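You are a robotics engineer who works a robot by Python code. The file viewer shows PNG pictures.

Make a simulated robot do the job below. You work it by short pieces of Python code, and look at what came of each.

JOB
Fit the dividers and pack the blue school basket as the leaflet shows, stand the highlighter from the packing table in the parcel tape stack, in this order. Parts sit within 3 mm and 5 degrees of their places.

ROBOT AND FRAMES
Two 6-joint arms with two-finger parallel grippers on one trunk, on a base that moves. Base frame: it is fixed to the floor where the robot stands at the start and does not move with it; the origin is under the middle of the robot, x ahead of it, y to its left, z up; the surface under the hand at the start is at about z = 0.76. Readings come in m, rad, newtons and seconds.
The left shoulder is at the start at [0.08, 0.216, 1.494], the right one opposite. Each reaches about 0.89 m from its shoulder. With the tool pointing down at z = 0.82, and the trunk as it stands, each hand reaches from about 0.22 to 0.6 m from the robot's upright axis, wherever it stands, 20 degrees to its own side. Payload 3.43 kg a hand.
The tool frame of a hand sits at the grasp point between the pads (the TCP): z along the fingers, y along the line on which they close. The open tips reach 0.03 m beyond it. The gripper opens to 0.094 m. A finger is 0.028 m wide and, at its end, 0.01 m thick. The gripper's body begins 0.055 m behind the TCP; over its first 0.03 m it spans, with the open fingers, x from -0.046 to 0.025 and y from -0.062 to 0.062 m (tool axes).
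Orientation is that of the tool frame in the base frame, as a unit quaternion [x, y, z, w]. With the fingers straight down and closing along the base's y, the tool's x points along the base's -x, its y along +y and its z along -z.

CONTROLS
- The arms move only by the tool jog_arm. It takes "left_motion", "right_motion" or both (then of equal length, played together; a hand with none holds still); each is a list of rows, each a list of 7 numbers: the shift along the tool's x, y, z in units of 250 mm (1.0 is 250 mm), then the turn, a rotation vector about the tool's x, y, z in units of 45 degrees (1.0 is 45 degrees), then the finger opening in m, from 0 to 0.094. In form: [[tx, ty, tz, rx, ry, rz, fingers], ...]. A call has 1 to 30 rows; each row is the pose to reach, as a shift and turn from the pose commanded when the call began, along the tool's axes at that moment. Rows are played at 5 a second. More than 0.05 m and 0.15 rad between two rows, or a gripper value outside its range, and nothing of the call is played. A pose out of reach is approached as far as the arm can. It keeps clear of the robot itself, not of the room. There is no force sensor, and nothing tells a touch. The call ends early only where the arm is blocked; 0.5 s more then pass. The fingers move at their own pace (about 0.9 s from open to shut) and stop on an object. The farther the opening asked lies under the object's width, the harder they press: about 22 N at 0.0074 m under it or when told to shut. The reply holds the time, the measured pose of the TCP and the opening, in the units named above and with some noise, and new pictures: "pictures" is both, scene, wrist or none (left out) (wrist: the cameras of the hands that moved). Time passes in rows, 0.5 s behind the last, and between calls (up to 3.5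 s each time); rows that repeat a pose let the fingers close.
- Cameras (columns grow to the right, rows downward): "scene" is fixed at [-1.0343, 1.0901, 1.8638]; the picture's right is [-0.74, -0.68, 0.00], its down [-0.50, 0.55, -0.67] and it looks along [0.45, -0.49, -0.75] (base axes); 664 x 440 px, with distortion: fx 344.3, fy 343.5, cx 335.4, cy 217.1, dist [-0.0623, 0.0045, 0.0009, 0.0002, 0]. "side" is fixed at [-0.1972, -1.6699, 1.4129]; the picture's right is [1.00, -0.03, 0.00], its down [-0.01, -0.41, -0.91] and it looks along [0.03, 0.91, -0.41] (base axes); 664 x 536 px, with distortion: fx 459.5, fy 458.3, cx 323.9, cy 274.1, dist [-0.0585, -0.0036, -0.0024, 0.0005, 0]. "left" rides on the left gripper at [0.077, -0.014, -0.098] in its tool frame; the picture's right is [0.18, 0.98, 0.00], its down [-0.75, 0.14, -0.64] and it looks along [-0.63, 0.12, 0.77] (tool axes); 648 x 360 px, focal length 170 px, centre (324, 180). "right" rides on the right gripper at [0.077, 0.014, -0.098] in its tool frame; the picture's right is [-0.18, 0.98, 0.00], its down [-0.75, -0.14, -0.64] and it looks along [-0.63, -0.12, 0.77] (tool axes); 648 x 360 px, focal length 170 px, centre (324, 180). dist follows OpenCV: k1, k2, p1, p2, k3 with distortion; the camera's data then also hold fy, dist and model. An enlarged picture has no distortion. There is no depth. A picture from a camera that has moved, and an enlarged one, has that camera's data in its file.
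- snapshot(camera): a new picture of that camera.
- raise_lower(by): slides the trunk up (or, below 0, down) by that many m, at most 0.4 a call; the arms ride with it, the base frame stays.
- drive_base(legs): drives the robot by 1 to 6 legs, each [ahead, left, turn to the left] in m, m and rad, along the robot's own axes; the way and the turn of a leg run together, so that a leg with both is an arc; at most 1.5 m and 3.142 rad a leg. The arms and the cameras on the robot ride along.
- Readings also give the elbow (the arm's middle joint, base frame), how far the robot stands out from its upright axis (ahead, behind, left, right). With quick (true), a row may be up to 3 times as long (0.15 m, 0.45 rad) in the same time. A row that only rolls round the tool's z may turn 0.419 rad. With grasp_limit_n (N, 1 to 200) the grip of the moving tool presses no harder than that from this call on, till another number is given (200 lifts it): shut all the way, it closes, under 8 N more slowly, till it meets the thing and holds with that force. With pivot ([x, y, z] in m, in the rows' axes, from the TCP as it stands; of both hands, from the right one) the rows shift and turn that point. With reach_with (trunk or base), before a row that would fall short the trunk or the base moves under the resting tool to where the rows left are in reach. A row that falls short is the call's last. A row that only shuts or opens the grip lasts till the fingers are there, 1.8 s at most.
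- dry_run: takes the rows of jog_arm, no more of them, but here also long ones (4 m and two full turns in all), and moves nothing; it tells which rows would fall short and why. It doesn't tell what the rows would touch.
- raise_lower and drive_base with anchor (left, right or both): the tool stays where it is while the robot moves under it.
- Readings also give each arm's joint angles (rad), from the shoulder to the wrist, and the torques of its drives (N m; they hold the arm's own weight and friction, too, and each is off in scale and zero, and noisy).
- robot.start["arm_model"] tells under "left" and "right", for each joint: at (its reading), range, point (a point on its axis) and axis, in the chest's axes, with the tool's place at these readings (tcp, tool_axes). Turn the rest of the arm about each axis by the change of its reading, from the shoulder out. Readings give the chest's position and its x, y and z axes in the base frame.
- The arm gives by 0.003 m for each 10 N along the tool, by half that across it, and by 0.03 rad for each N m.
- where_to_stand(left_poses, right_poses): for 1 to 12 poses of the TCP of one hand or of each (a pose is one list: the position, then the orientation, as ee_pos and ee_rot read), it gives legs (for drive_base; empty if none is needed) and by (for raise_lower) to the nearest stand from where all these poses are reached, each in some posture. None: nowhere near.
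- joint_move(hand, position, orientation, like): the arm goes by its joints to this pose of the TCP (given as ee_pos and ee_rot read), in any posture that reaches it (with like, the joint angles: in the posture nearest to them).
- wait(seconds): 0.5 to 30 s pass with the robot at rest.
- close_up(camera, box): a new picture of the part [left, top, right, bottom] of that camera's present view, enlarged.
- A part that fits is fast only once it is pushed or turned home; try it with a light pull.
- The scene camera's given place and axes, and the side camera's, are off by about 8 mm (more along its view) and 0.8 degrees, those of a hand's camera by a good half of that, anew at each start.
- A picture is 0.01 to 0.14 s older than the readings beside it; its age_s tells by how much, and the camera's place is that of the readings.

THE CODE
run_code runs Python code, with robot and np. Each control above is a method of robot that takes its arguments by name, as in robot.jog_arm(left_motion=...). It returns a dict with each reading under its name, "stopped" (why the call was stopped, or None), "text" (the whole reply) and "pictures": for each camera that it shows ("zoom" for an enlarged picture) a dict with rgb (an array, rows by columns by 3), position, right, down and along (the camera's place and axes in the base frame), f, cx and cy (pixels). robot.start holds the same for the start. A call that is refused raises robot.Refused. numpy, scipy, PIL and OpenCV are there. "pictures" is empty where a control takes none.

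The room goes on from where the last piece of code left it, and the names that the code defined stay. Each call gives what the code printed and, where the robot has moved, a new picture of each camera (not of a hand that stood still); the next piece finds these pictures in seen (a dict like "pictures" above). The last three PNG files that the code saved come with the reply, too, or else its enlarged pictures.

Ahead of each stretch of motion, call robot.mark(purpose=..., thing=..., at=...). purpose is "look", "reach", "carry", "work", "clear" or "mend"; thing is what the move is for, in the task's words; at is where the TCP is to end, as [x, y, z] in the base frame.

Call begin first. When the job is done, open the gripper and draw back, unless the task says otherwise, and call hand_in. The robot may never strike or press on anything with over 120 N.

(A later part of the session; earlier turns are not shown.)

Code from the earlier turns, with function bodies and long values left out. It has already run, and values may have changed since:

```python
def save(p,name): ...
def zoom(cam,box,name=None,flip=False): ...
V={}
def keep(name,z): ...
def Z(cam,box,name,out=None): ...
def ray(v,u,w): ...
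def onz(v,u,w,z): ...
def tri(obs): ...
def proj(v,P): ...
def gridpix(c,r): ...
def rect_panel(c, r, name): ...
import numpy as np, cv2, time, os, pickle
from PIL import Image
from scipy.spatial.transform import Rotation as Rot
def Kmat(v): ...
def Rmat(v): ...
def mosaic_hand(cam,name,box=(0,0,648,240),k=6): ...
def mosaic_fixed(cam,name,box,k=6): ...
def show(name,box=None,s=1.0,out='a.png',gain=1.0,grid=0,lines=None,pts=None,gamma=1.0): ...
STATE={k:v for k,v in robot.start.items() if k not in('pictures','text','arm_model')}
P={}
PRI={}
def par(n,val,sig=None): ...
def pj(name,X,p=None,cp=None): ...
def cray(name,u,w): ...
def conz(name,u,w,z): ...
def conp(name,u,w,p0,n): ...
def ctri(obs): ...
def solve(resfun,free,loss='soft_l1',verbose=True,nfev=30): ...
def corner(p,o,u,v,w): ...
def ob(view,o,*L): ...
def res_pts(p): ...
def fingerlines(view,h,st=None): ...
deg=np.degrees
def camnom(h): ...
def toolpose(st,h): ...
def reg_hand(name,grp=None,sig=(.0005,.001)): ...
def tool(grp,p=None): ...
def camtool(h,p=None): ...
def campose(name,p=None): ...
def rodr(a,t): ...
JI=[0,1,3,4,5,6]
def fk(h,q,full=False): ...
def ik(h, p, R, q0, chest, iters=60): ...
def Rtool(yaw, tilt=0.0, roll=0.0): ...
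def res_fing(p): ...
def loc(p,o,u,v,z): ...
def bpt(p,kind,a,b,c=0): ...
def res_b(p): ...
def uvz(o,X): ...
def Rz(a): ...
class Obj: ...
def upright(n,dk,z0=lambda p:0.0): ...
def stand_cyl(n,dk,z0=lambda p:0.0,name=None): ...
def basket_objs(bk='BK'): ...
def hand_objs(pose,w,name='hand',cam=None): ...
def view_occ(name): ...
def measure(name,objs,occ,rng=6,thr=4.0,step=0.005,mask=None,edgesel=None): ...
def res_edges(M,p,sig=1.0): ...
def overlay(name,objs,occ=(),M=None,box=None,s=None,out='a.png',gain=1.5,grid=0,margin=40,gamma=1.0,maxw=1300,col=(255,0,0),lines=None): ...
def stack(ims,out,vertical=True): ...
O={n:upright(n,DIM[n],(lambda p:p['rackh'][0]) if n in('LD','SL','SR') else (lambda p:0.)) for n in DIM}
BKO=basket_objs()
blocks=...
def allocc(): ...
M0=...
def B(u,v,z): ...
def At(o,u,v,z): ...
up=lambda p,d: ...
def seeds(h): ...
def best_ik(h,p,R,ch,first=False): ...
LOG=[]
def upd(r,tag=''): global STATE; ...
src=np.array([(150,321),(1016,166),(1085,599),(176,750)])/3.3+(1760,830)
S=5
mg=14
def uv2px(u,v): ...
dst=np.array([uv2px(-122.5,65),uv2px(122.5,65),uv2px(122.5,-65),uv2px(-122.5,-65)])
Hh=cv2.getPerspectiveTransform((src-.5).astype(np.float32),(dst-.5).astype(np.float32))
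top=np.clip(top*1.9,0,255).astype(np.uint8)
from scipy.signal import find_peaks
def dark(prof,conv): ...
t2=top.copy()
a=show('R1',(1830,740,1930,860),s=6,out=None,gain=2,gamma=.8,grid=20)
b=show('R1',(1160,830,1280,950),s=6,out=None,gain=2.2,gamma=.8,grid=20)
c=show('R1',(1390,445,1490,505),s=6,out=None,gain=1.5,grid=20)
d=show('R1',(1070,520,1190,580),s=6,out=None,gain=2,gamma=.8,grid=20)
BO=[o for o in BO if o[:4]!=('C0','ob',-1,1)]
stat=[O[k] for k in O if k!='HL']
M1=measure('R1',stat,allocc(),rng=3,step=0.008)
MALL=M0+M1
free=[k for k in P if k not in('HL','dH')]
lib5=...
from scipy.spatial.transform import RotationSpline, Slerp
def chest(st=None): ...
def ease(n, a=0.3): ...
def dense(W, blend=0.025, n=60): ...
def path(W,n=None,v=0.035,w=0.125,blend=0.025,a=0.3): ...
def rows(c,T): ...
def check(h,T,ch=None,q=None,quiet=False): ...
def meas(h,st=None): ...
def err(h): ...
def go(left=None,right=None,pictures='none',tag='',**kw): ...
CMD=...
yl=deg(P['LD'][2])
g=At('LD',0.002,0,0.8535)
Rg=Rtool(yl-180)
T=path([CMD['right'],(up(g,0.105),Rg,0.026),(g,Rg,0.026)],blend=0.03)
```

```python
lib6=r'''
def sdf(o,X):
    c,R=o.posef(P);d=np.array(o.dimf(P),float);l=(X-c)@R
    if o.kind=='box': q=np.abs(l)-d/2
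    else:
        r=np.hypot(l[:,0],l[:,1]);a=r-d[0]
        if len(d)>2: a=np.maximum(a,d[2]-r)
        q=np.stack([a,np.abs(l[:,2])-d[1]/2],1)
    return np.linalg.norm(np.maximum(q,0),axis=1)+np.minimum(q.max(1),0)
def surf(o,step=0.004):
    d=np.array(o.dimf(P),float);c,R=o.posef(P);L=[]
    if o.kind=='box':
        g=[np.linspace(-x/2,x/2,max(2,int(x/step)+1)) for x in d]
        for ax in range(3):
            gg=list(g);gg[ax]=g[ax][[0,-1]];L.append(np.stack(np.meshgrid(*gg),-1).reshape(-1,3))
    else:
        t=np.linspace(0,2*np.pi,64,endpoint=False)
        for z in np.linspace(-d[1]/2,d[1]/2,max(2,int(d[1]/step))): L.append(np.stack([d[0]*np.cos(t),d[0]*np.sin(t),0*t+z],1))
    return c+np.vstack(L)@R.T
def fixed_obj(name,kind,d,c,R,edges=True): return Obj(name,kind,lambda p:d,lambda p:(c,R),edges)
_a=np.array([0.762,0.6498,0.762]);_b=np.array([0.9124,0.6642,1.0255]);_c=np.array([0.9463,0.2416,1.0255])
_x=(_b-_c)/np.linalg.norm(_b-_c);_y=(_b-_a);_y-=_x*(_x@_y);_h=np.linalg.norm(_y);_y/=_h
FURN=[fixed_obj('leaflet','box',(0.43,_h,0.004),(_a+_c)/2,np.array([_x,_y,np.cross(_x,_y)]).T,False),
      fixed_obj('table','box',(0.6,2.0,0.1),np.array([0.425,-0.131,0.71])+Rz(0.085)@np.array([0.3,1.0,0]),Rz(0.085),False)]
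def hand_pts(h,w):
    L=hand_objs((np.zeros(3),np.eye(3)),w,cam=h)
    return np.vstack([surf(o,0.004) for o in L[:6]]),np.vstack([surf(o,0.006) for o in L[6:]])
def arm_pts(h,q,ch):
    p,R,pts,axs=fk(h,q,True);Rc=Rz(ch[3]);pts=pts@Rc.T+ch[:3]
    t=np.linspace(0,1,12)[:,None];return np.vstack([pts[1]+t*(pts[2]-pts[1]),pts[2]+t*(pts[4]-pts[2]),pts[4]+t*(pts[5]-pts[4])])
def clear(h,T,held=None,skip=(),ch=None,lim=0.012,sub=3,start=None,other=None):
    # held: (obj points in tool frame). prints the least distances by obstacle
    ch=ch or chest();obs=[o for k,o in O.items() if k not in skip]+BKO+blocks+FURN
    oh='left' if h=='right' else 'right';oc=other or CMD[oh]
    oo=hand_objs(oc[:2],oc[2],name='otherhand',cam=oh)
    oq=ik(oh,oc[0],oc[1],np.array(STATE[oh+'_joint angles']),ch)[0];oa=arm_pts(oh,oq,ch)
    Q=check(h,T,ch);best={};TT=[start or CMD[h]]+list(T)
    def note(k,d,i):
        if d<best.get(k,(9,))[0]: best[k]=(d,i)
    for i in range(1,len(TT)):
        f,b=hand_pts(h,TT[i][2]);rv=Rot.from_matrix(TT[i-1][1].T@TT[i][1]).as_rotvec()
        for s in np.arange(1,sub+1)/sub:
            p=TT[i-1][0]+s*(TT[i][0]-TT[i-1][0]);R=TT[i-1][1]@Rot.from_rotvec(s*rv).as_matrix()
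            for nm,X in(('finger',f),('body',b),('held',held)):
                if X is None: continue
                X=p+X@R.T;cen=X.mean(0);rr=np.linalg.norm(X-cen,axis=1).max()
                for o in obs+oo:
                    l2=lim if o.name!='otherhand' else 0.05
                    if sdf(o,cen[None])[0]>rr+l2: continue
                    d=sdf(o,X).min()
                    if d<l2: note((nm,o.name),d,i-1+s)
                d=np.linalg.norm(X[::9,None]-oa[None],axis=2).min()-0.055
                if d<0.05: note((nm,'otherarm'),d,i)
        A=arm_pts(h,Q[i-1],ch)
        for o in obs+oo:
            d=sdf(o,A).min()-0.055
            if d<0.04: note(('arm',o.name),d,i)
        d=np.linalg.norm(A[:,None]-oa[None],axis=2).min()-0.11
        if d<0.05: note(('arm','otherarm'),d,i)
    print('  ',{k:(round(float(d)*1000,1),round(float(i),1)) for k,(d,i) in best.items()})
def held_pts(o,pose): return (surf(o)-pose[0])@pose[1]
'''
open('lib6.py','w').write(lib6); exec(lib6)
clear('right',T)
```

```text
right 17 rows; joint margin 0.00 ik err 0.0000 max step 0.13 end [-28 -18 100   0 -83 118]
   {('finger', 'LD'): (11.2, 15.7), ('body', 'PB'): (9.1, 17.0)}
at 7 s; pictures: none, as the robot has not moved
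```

```python
robot.mark(purpose='reach',thing='long divider',at=g.tolist())
go(right=T,tag='LD reach')
mosaic_hand('right','R2',(108,0,540,240));reg_hand('R2')
mosaic_fixed('side','S2',(440,185,580,275))
overlay('R2',[O[k] for k in O]+BKO,allocc(),box=(0,0,2592,1440),out='a.png',maxw=1500)
show('S2',out='b.png',gain=1.5,lines=fingerlines('S2','right'));
```

```text
right t 10.9 pos [0.5014, 0.171, 0.8537] err [1.3 0.7 0.2] [4.2 1.6 3. ] w 0.0261 chest z 1.4942
>> right joints allow a turn about the tool's z of: [0.873, -5.061]
R2 cam-vs-ee [-0.9  2.1 -0.5] [ 0.   0.6 -1.7]
at 11 s; pictures: scene, right, side, a.png, b.png
```

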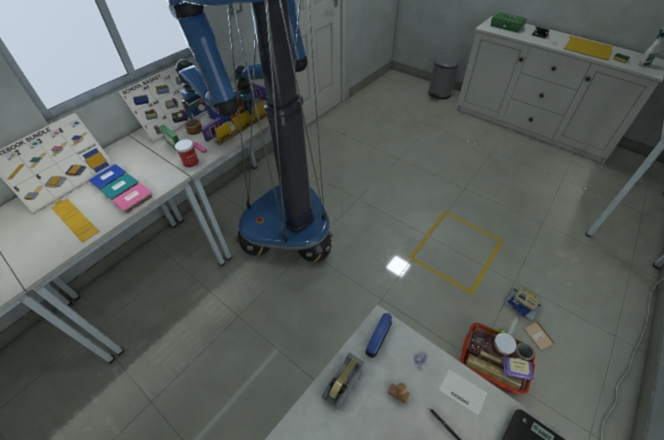

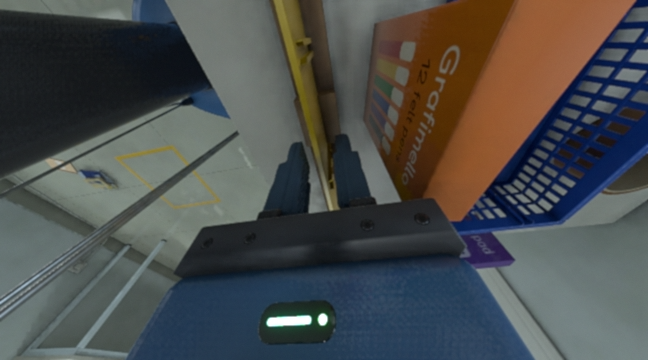

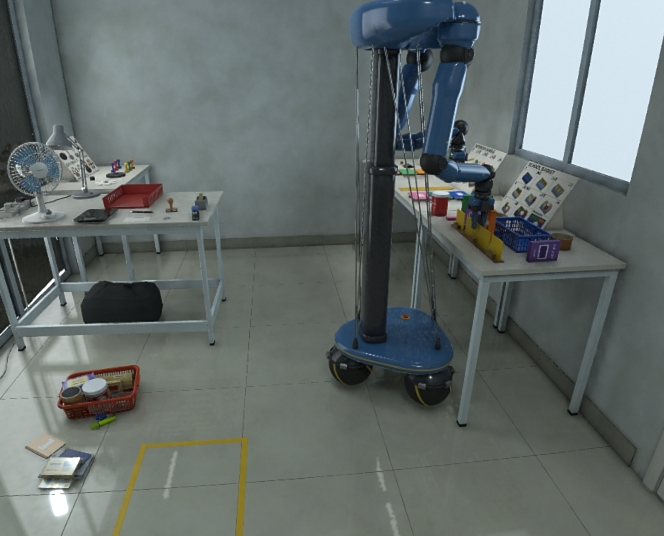

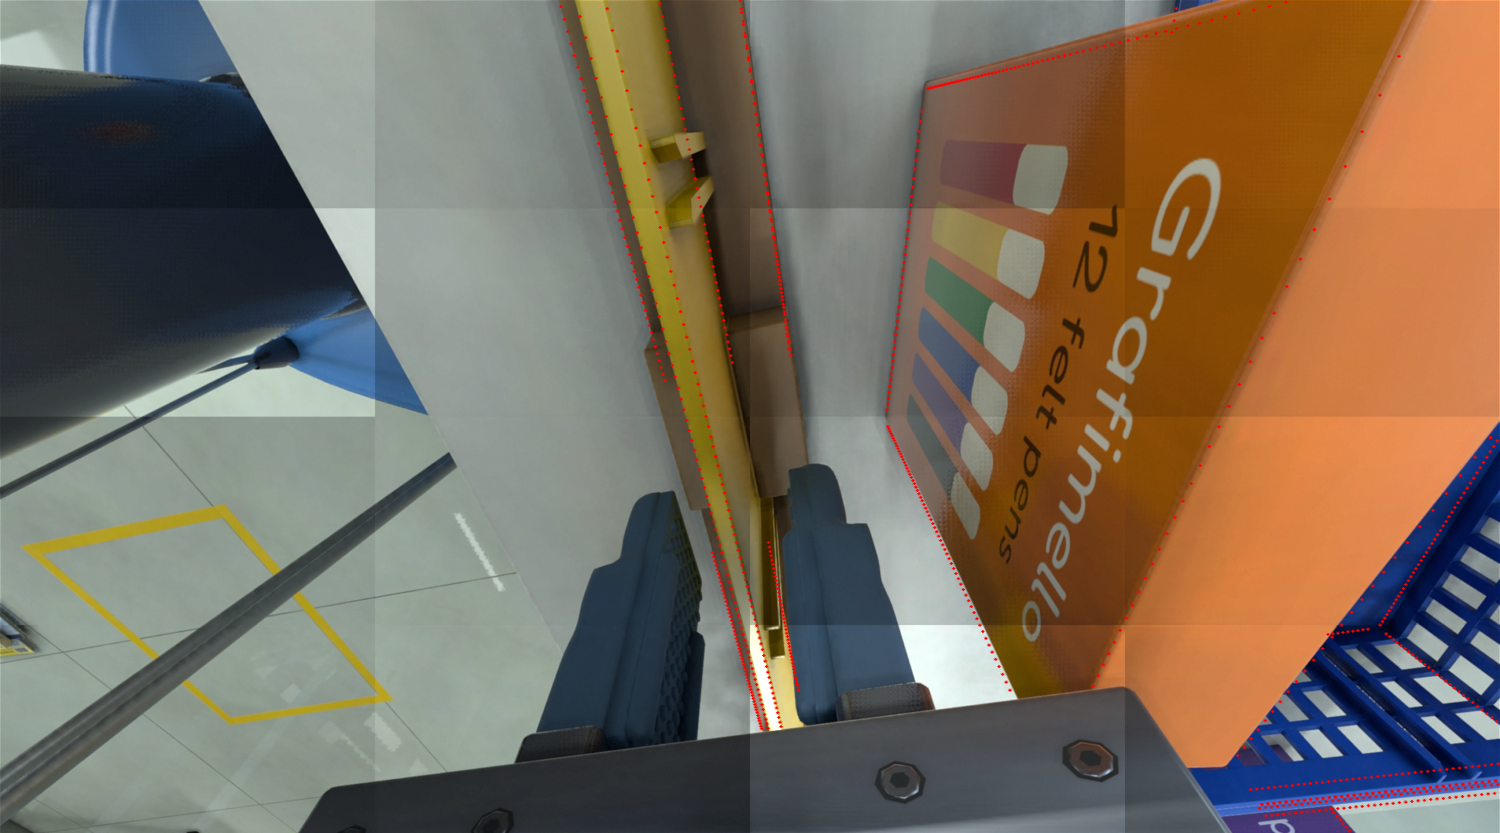

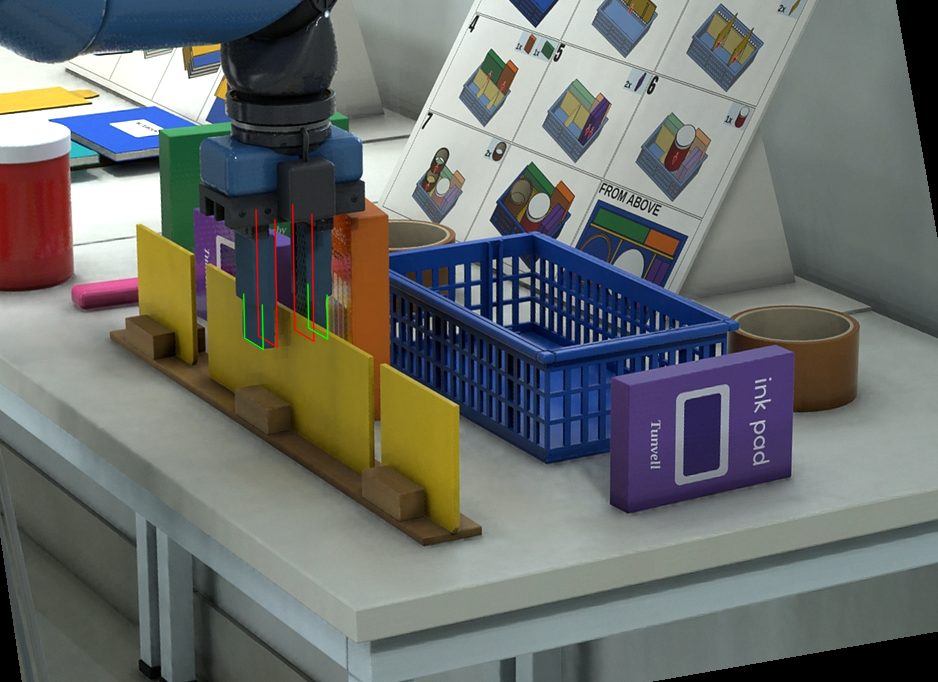

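```python
PRI['vw_R2']=(np.zeros(6),np.array([.0007]*3+[.001]*3))
for rng in(16,8,4):
    M2=measure('R2',[O['LD'],O['PB'],O['IR']],allocc(),rng=rng,step=0.004)
    solve(lambda p:res_edges(M2,p,rng/3),['vw_R2'],loss='cauchy',verbose=False)
print(P['vw_R2']*1000,np.median(np.abs(res_edges(M2,P))))
M2=measure('R2',[O['LD'],O['PB'],O['IR']],allocc(),rng=4,step=0.004)
MALL=M0+M1
free=[k for k in P if k not in('HL','dH')]
sd=solve(lambda p:np.r_[res_edges(MALL,p,1.5),res_edges(M2,p,3),res_pts(p)/2,res_fing(p),res_b(p)],free,loss='cauchy',nfev=10,verbose=False)
for k in('cam_left','cam_right','vw_L0','vw_R0','vw_R1','vw_R2','LD','BK','tz','dLD'):print(k,(P[k]*1000).round(1))
t,R=tool('R2');c,Ro=O['LD'].posef(P);print('LD in tool',R.T@(c-t)*1000,Rot.from_matrix(R.T@Ro).as_euler('xyz',degrees=True))
print('tool-cmd',(t-CMD['right'][0])*1000,Rot.from_matrix(R@CMD['right'][1].T).as_rotvec()*1000)
overlay('R2',[O['LD'],O['PB']],allocc(),M2,box=(900,0,2592,1300),out='a.png',maxw=1500);
```

```text
[ 0.0305 -1.148   0.1518 -1.0417 -0.7246 -1.3305] 0.7416153507490411
cam_left [ 3.9  0.5 -8.2 -7.1  5.7  0.2 -0. ]
cam_right [ 2.4  1.3  0.6 -3.3 -4.8  7.3 -0. ]
vw_L0 [-0.2  0.4 -0.1  0.2 -0.1 -0.1]
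vw_R0 [ 0.3  0.4  0.1 -0.   0.6  0.3]
vw_R1 [-0.2 -0.2 -0.3 -0.1 -0.1  0.3]
vw_R2 [ 0.1 -0.7  0.2 -0.6 -0.2 -0.8]
LD [ 500.4  168.6 1648.5]
BK [ 684.4  173.4 1653.7]
tz [759.8]
dLD [242.4   3.6  79.9]
LD in tool [-2.9029 -0.8445 48.3544] [179.9225  -0.2127   0.0766]
tool-cmd [0.9727 1.0783 0.1124] [3.5978 1.6342 1.3701]
at 11 s; pictures: a.png
```

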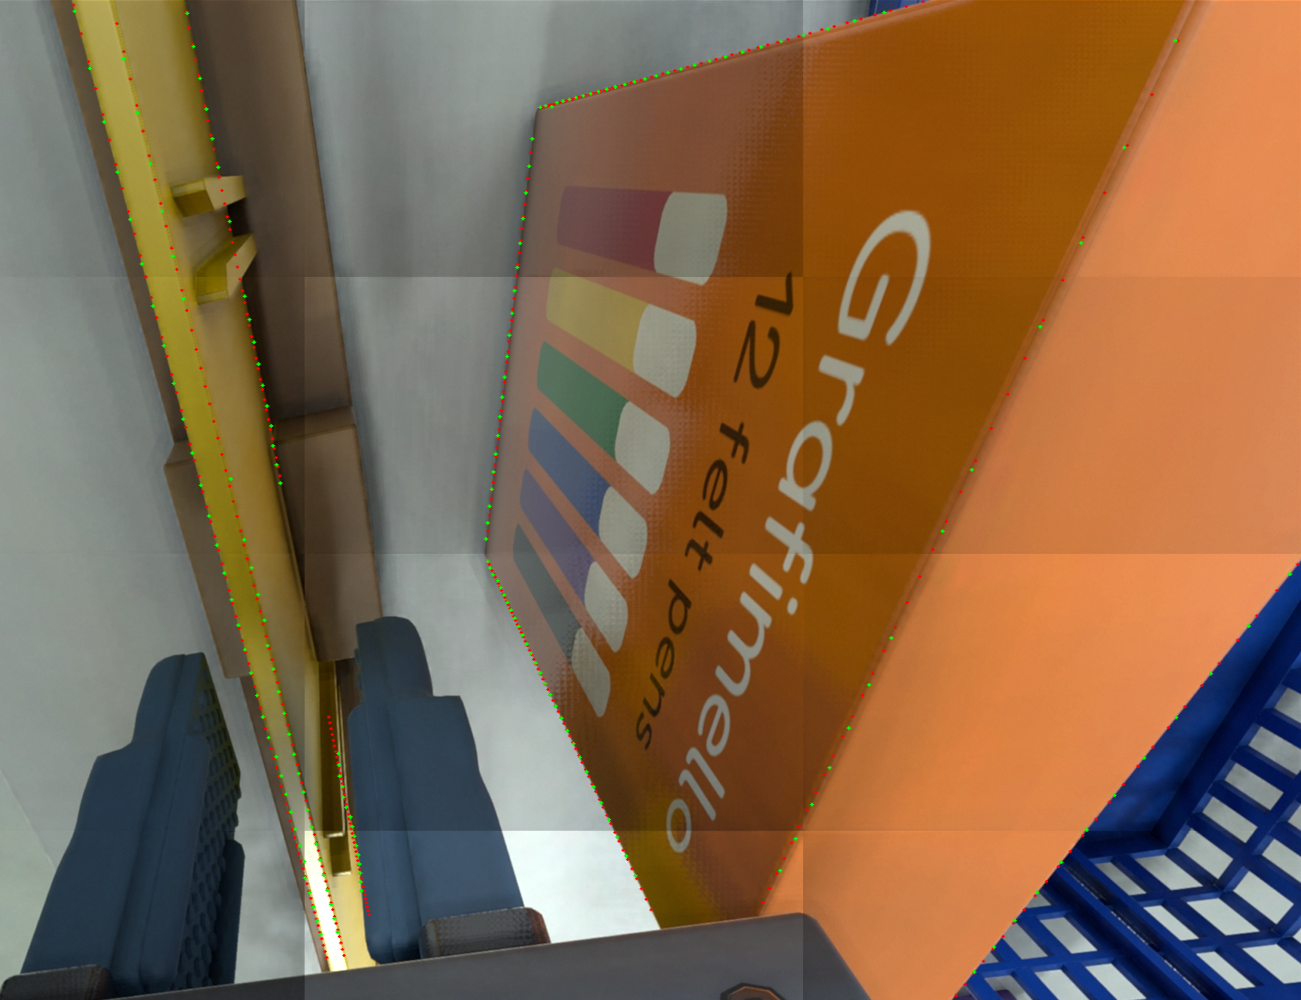

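```python
be=deg(P['BK'][2])-90
c=CMD['right']
HP=held_pts(O['LD'],tool('R2'))
Rp=Rtool(be+90)
hov=B(-0.0029,P['gv'][0],0.930)-np.array([0.001,0.001,0])
W=[(c[0],c[1],0.0),(up(c[0],0.155),c[1],0.0),(np.array([0.61,0.171,1.008]),Rtool(4.6),0.0),(up(hov,0.055),Rp,0.0),(hov,Rp,0.0)]
T=path(W,blend=0.022,a=0.15)
clear('right',T,held=HP,skip=('LD',),start=W[0])
```

```text
right 31 rows; joint margin 0.06 ik err 0.0000 max step 0.15 end [-13  13  81   0 -94 -77]
   {('held', 'RK'): (3.9, 0.3), ('held', 'blk'): (-9.9, 0.3), ('held', 'table'): (9.2, 0.3), ('held', 'we'): (6.9, 31.0), ('held', 're'): (6.9, 31.0)}
at 11 s; pictures: none, as the robot has not moved
```

```python
def grip(h,w,n=1,**kw):
    c=CMD[h];return go(**{h:[(c[0],c[1],w)]*n},tag='grip',**kw)
r=grip('right',0.0)
assert 0.0002<r['right_width']<0.006 or True
robot.mark(purpose='carry',thing='long divider',at=B(-0.0029,P['gv'][0],0.852).tolist())
if r['right_width']<0.006:
    go(right=T,tag='LD carry')
    mosaic_hand('right','R3',(108,0,540,240));reg_hand('R3')
    mosaic_fixed('side','S3',(460,170,580,270))
    show('R3',s=0.58,out='a.png',gain=1.6,grid=200);show('S3',out='b.png',gain=1.6,s=1.6,grid=100)
```

```text
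right t 11.8 pos [0.5015, 0.1709, 0.8532] err [ 1.4  0.6 -0.3] [4.2 1.6 3. ] w 0.0031 chest z 1.4942
>> right joints allow a turn about the tool's z of: [0.873, -5.061]
right t 18.9 pos [0.7177, 0.1736, 0.9284] err [ 1.   1.3 -1.6] [-1.6  4.2  3.4] w 0.0 chest z 1.4942
>> right joints allow a turn about the tool's z of: [4.363, -1.571]
R3 cam-vs-ee [-1.5 -0.2 -0.5] [-0.9 -0.9 -3.9]
at 19 s; pictures: scene, right, side, a.png, b.png
```

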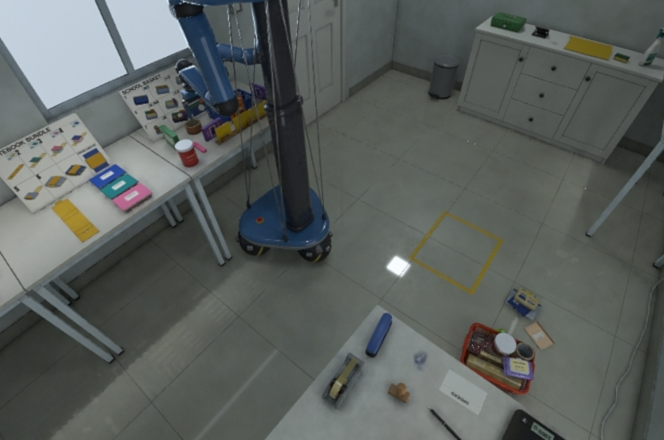

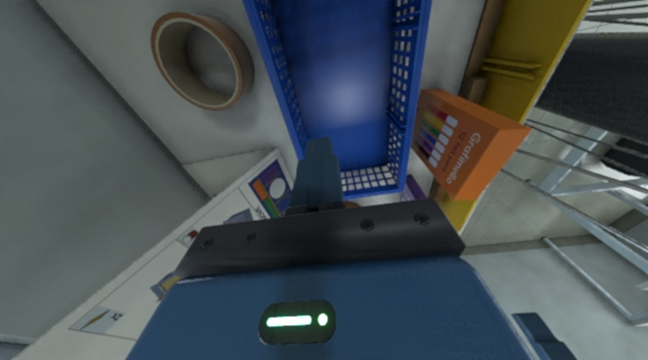

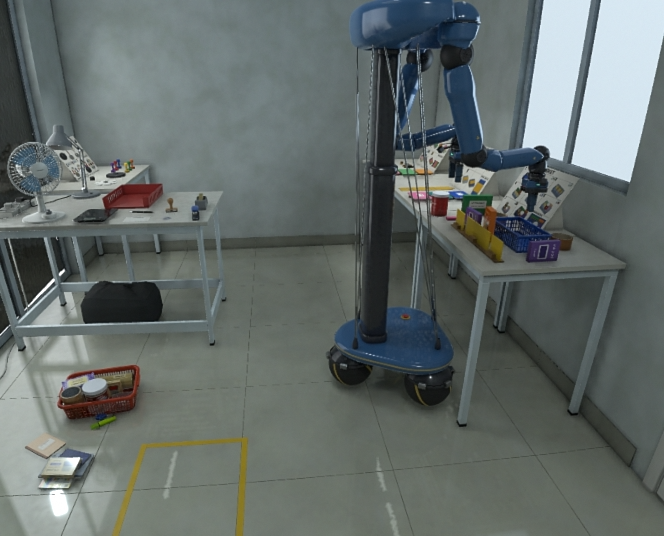

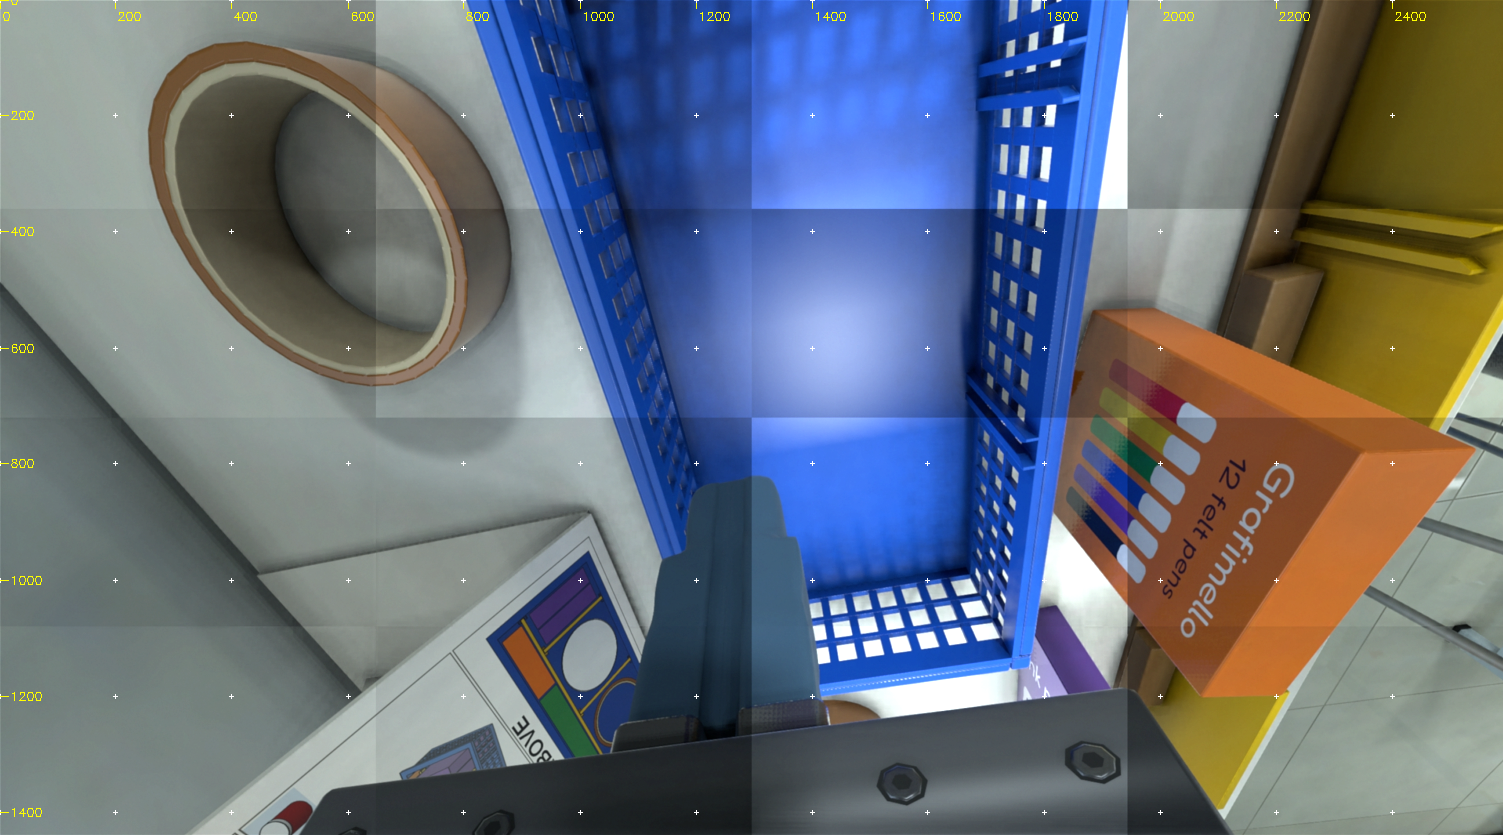

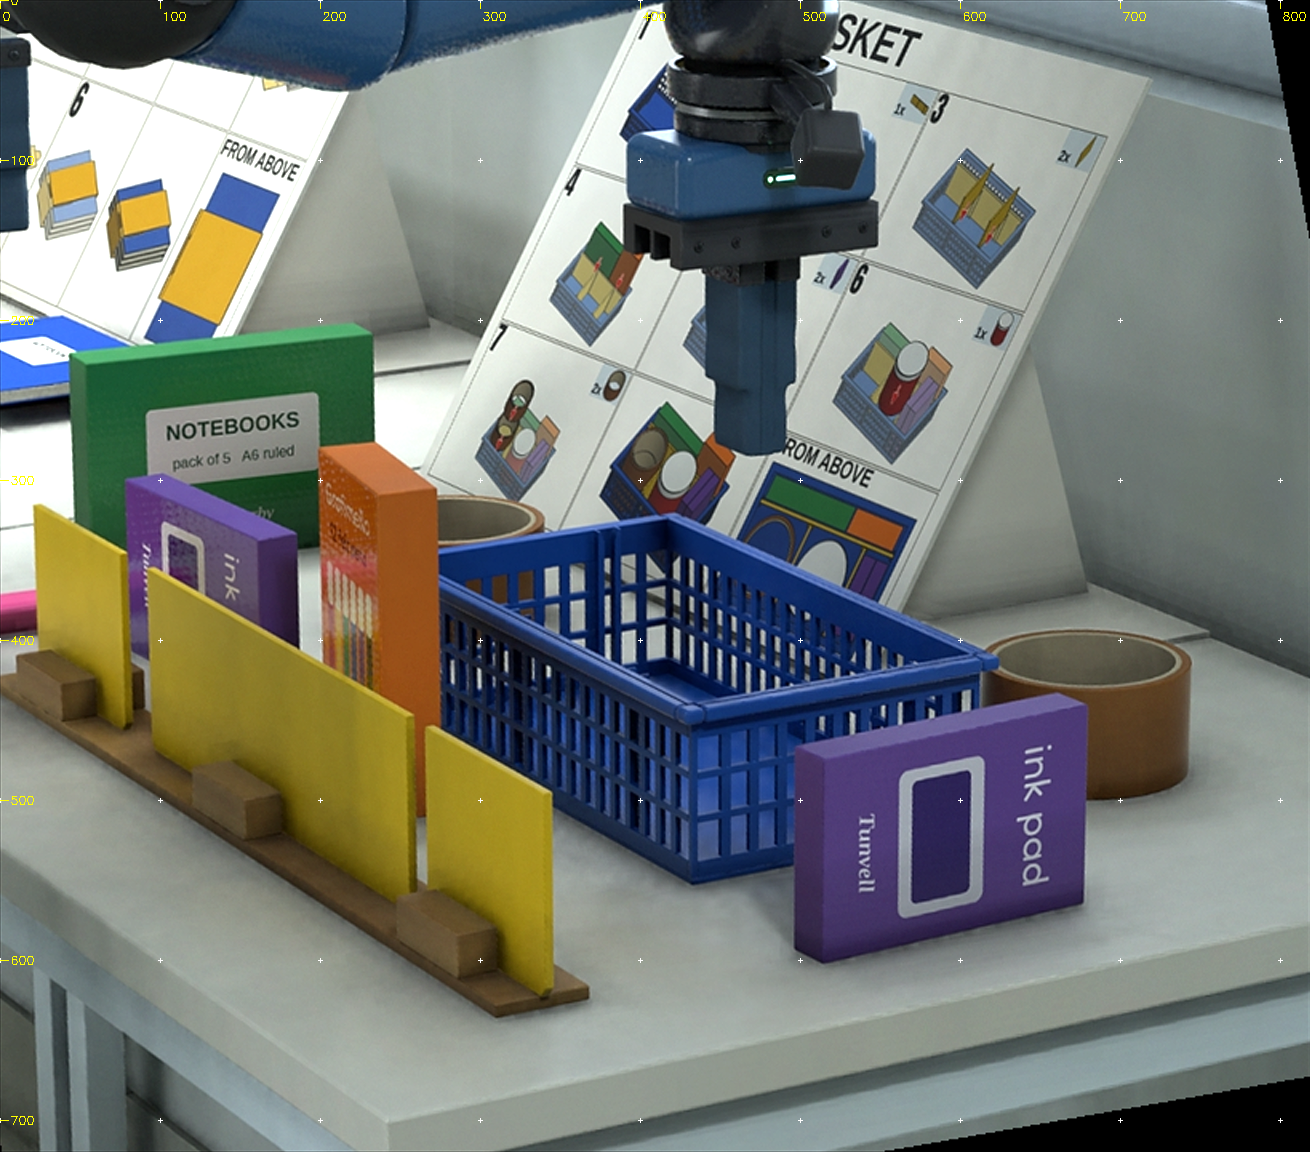

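```python
for tag,s in LOG: print(tag,s['t'],s['right_width'],s['right_ee_pos'],s['right_joint torques'])
Pb={k:v.copy() for k,v in P.items()}
mosaic_fixed('scene','C3',(190,85,290,150))
M3=measure('S3',[O[k] for k in('LD','SL','SR','PB','IR')],allocc(),rng=4)+measure('C3',[O[k] for k in('LD','SL','SR','PB')],allocc(),rng=4)
for m in M3: 
    r=res_edges([m],P);print(m[0],m[1].name,len(r),np.median(np.abs(r)).round(2))
a=overlay('S3',[O[k] for k in('LD','SL','SR','RK')],allocc(),M3,out=None,maxw=1000)
b=overlay('C3',[O[k] for k in('LD','SL','SR','RK')],allocc(),M3,out=None)
stack([a,b],'a.png')
show('R2',(1130,480,1450,1280),s=1.6,out='b.png',gain=2.2,gamma=.8,grid=50)
show('R3',(2080,300,2592,700),s=2.5,out='c.png',gain=2.2,gamma=.8,grid=50);
```

```text
drive 7.0 0.0942 [0.6571, 0.327, 1.057] [1.11, 16.72, -0.47, 5.5, 0.02, -0.03, 0.02]
LD reach 10.9 0.0261 [0.5014, 0.171, 0.8537] [1.59, 4.94, -0.42, 5.15, 0.07, 0.04, -0.04]
grip 11.8 0.0031 [0.5015, 0.1709, 0.8532] [1.29, 5.33, -0.23, 5.77, 0.0, -0.01, 0.0]
LD carry 15.3 0.0 [0.5932, 0.1697, 1.0074] [0.85, 9.04, -0.38, 6.21, -0.04, 0.05, 0.02]
LD carry 18.9 0.0 [0.7177, 0.1736, 0.9284] [1.3, 14.8, -0.21, 6.16, 0.01, -0.02, 0.04]
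S3 LD 165 0.34
S3 SL 86 0.35
S3 SR 72 0.42
S3 PB 91 0.46
S3 IR 129 0.24
C3 LD 162 0.88
C3 SL 90 0.31
C3 SR 43 1.05
C3 PB 55 0.47
at 19 s; pictures: a.png, b.png, c.png
```

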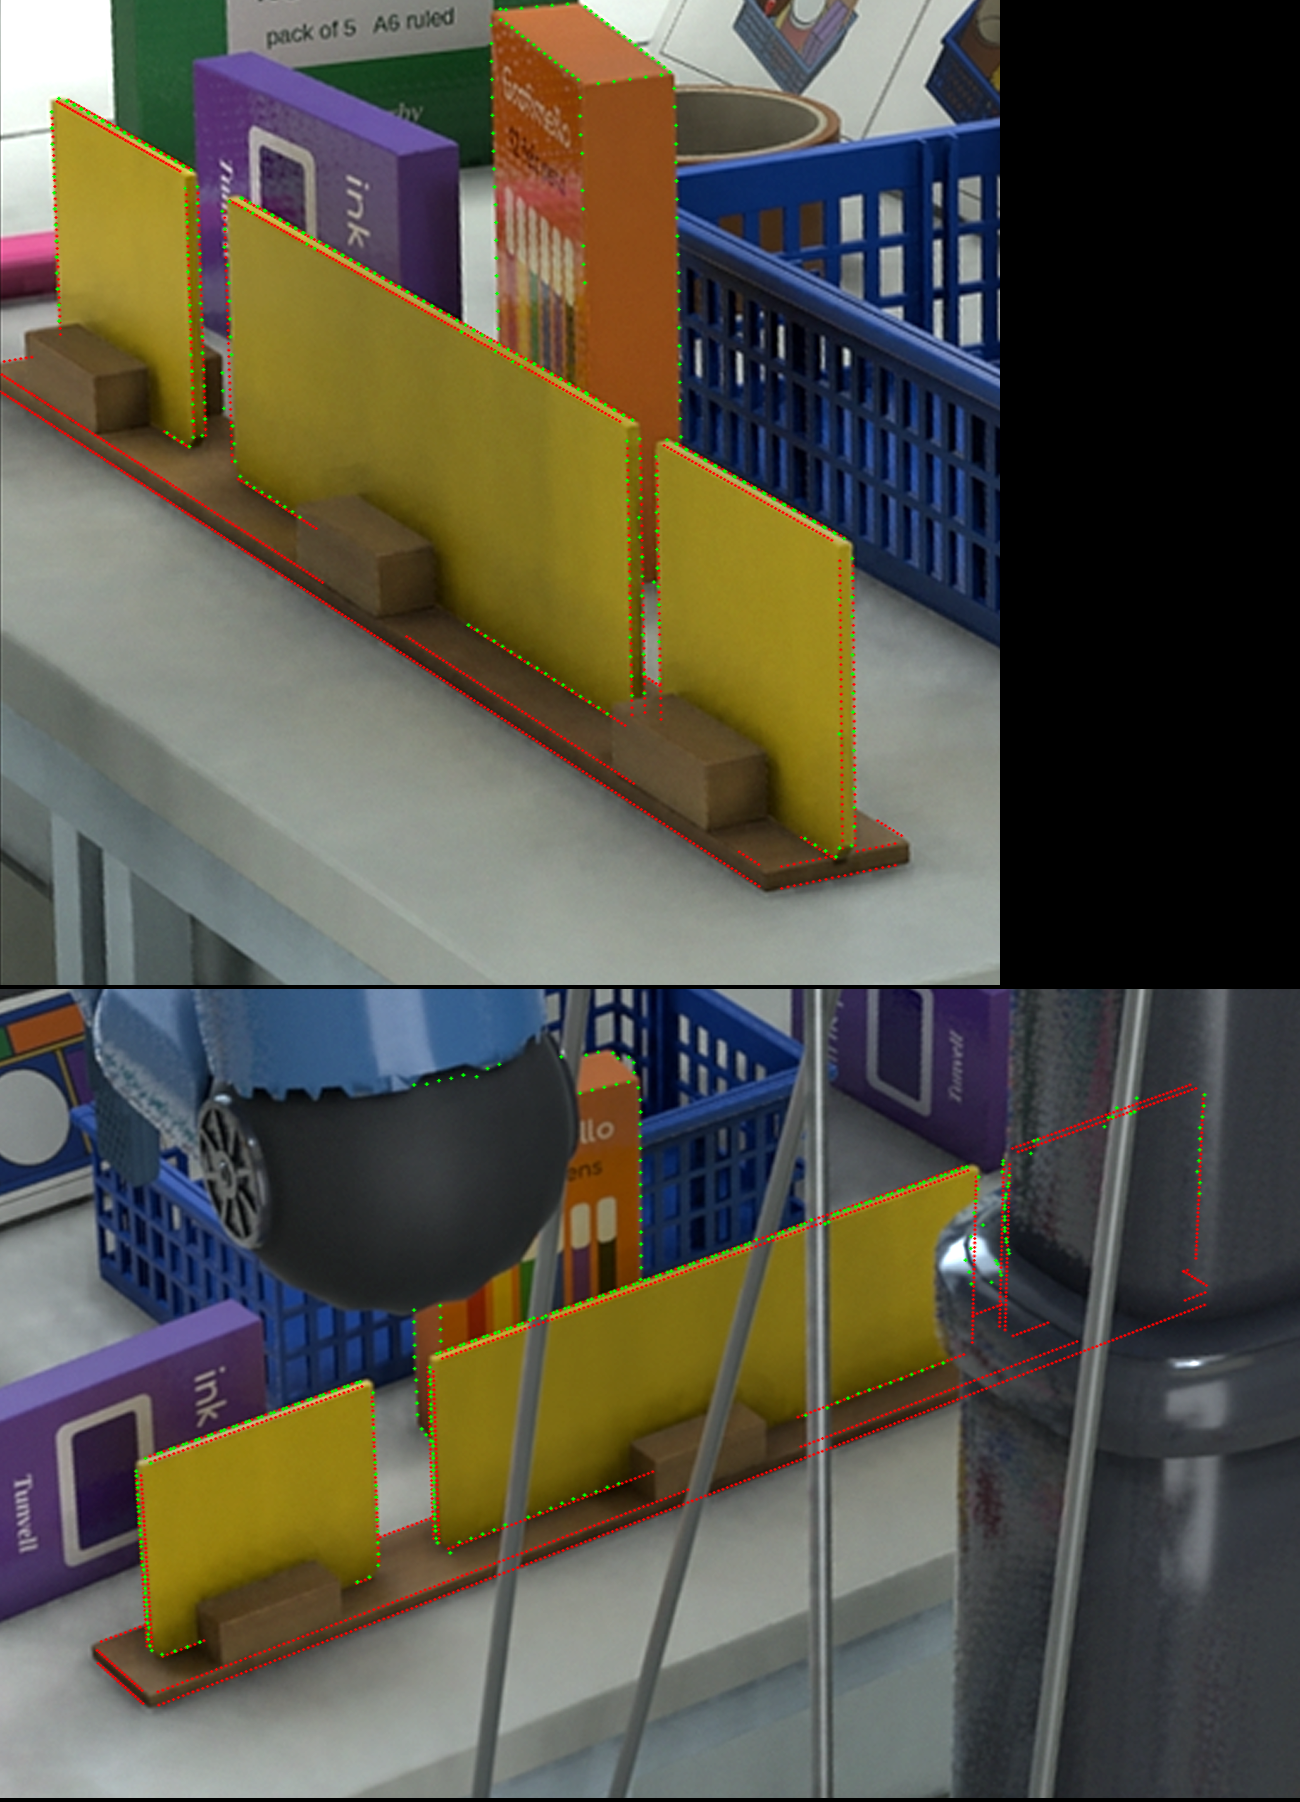

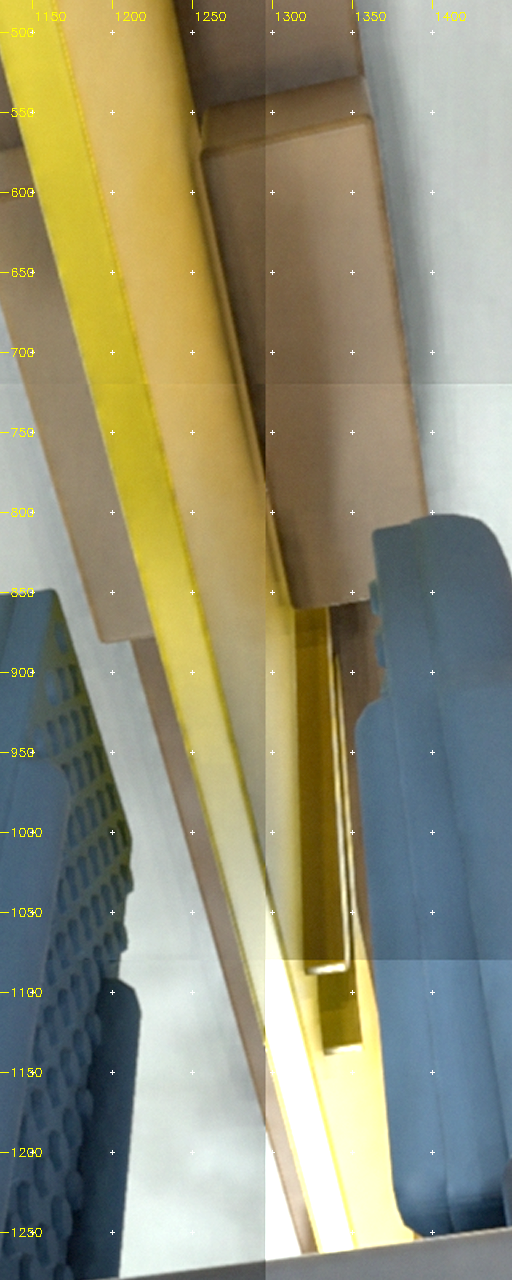

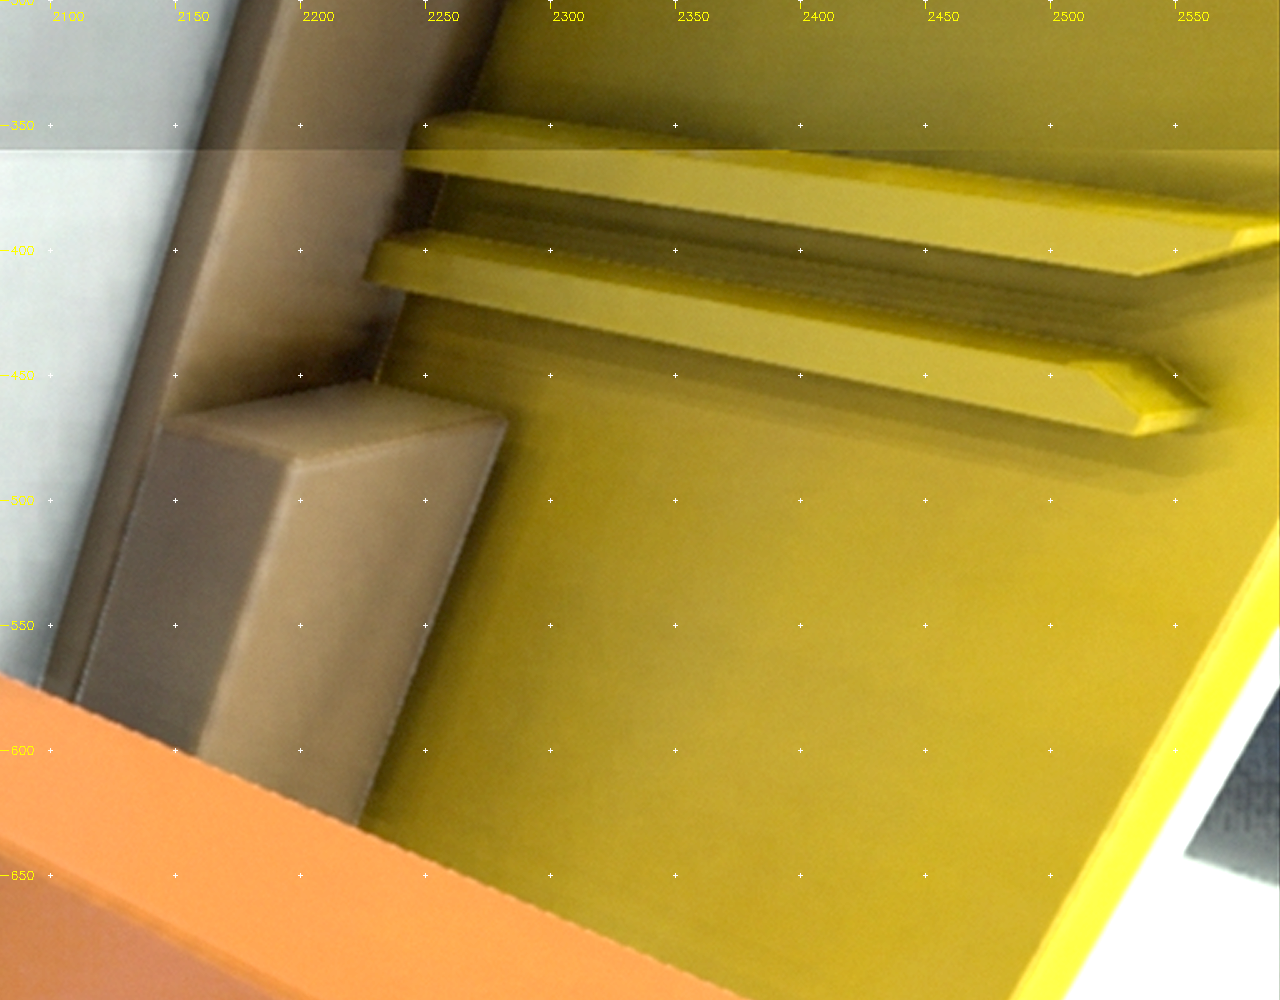

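```python
Rg=Rtool(deg(P['LD'][2])-0.15)
g=At('LD',0.002,0,0.8487)-np.array([0.001,0.001,0])
c=CMD['right']
T=path([c,(np.array([0.665,0.172,0.955]),Rg,0.012),(up(g,0.105),Rg,0.026),(g,Rg,0.026)],blend=0.025)
clear('right',T)
robot.mark(purpose='mend',thing='long divider',at=g.tolist())
go(right=T,tag='LD regrasp')
mosaic_hand('right','R4',(216,0,540,240));reg_hand('R4',sig=(.0007,.001))
for rng in(16,8,4):
    M4=measure('R4',[O['LD'],O['PB'],O['SL'],O['IL']],allocc(),rng=rng,step=0.004)
    solve(lambda p:res_edges(M4,p,rng/3),['vw_R4'],loss='cauchy',verbose=False)
print(P['vw_R4']*1000,np.median(np.abs(res_edges(M4,P))))
t,R=tool('R4');c,Ro=O['LD'].posef(P);print('LD in tool',R.T@(c-t)*1000,Rot.from_matrix(R.T@Ro).as_euler('xyz',degrees=True))
print('tool-cmd',(t-CMD['right'][0])*1000,Rot.from_matrix(R@CMD['right'][1].T).as_rotvec()*1000)
overlay('R4',[O['LD'],O['PB'],O['SL'],O['IL']],allocc(),M4,box=(0,0,1500,1400),out='a.png',maxw=1500);
```

```text
right 10 rows; joint margin 0.23 ik err 0.0000 max step 0.13 end [-28 -17  99   0 -81 -62]
   {('finger', 'LD'): (10.1, 10.0), ('body', 'PB'): (4.5, 10.0)}
right t 21.5 pos [0.4975, 0.169, 0.85] err [-1.7 -0.6  1.3] [-2.7 -2.9 -0.1] w 0.026 chest z 1.4942
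>> right joints allow a turn about the tool's z of: [4.014, -1.92]
R4 cam-vs-ee [-0.4 -0.1 -0.2] [ 1.4 -0.9 -1.1]
[-0.3687 -0.908   0.6495 -0.1007 -1.0429  0.2376] 0.7853125576492066
LD in tool [-0.3849 -3.315  45.331 ] [-179.7574    0.1399  179.8261]
tool-cmd [-2.3218 -1.5296  1.8661] [-2.1045 -4.4113 -0.4227]
at 22 s; pictures: scene, right, side, a.png
```

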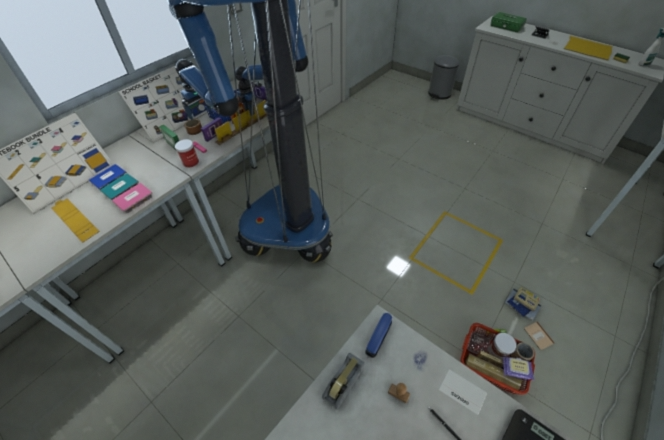

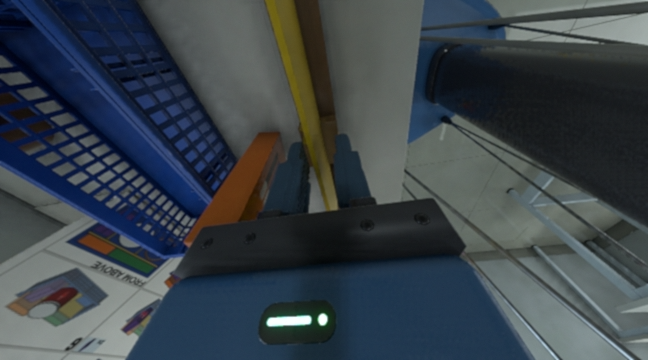

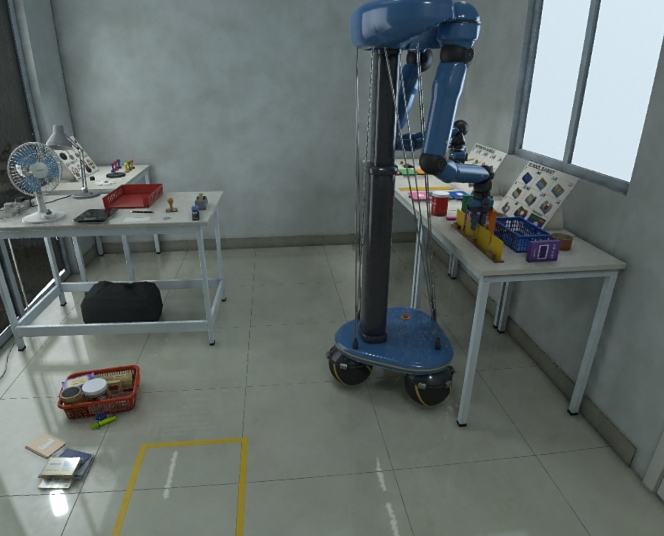

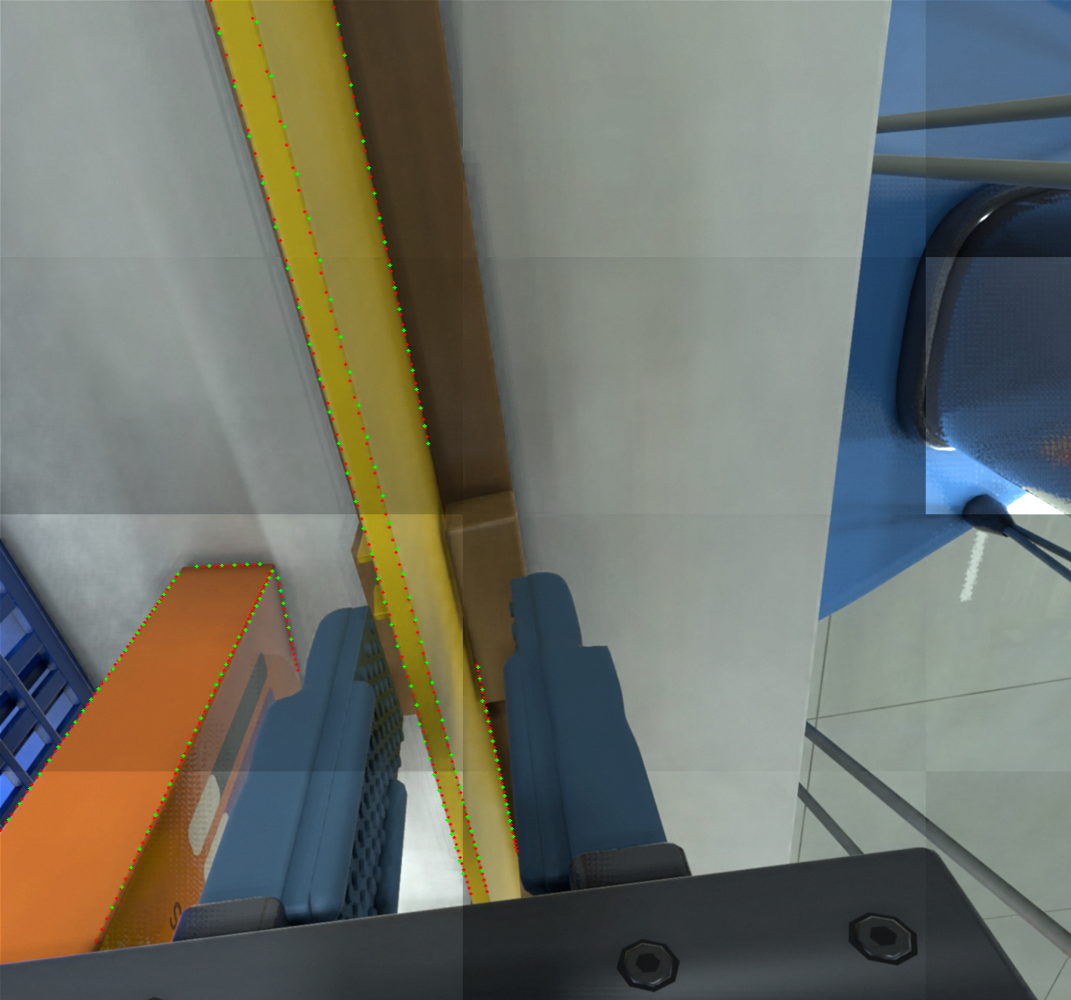

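```python
c=CMD['right']
p1=c[0]+np.array([0.0031,0.0015,-0.0012])
go(right=[(p1,c[1],0.014)],tag='centre')
grip('right',0.0)
mosaic_hand('right','R5',(216,0,432,240));reg_hand('R5',sig=(.0007,.001))
for rng in(16,8,4):
    M5=measure('R5',[O['PB']],allocc(),rng=rng,step=0.003)
    solve(lambda p:res_edges(M5,p,rng/3),['vw_R5'],loss='cauchy',verbose=False)
t,R=tool('R5');c,Ro=O['LD'].posef(P);print('LD in tool',R.T@(c-t)*1000,Rot.from_matrix(R.T@Ro).as_euler('xyz',degrees=True))
print(STATE['right_joint torques'])
overlay('R5',[O['LD'],O['PB']],allocc(),M5,box=(0,300,1296,1400),out='a.png',maxw=1500,gain=2);
```

```text
right t 22.1 pos [0.501, 0.1697, 0.8479] err [-1.3 -1.4  0.4] [-1.4 -1.5 -0.1] w 0.0139 chest z 1.4942
>> right joints allow a turn about the tool's z of: [4.014, -1.92]
right t 22.9 pos [0.5011, 0.1696, 0.8481] err [-1.2 -1.5  0.6] [-1.4 -1.5 -0.1] w 0.0079 chest z 1.4942
>> right joints allow a turn about the tool's z of: [4.014, -1.92]
R5 cam-vs-ee [1.1 1.  0.6] [-1.1  0.5 -2.1]
LD in tool [ 1.1429  1.4913 43.6294] [-179.8357    0.1842  179.7678]
[1.03, 5.27, -0.02, 5.51, -0.02, 0.0, 0.01]
at 23 s; pictures: scene, right, side, a.png
```

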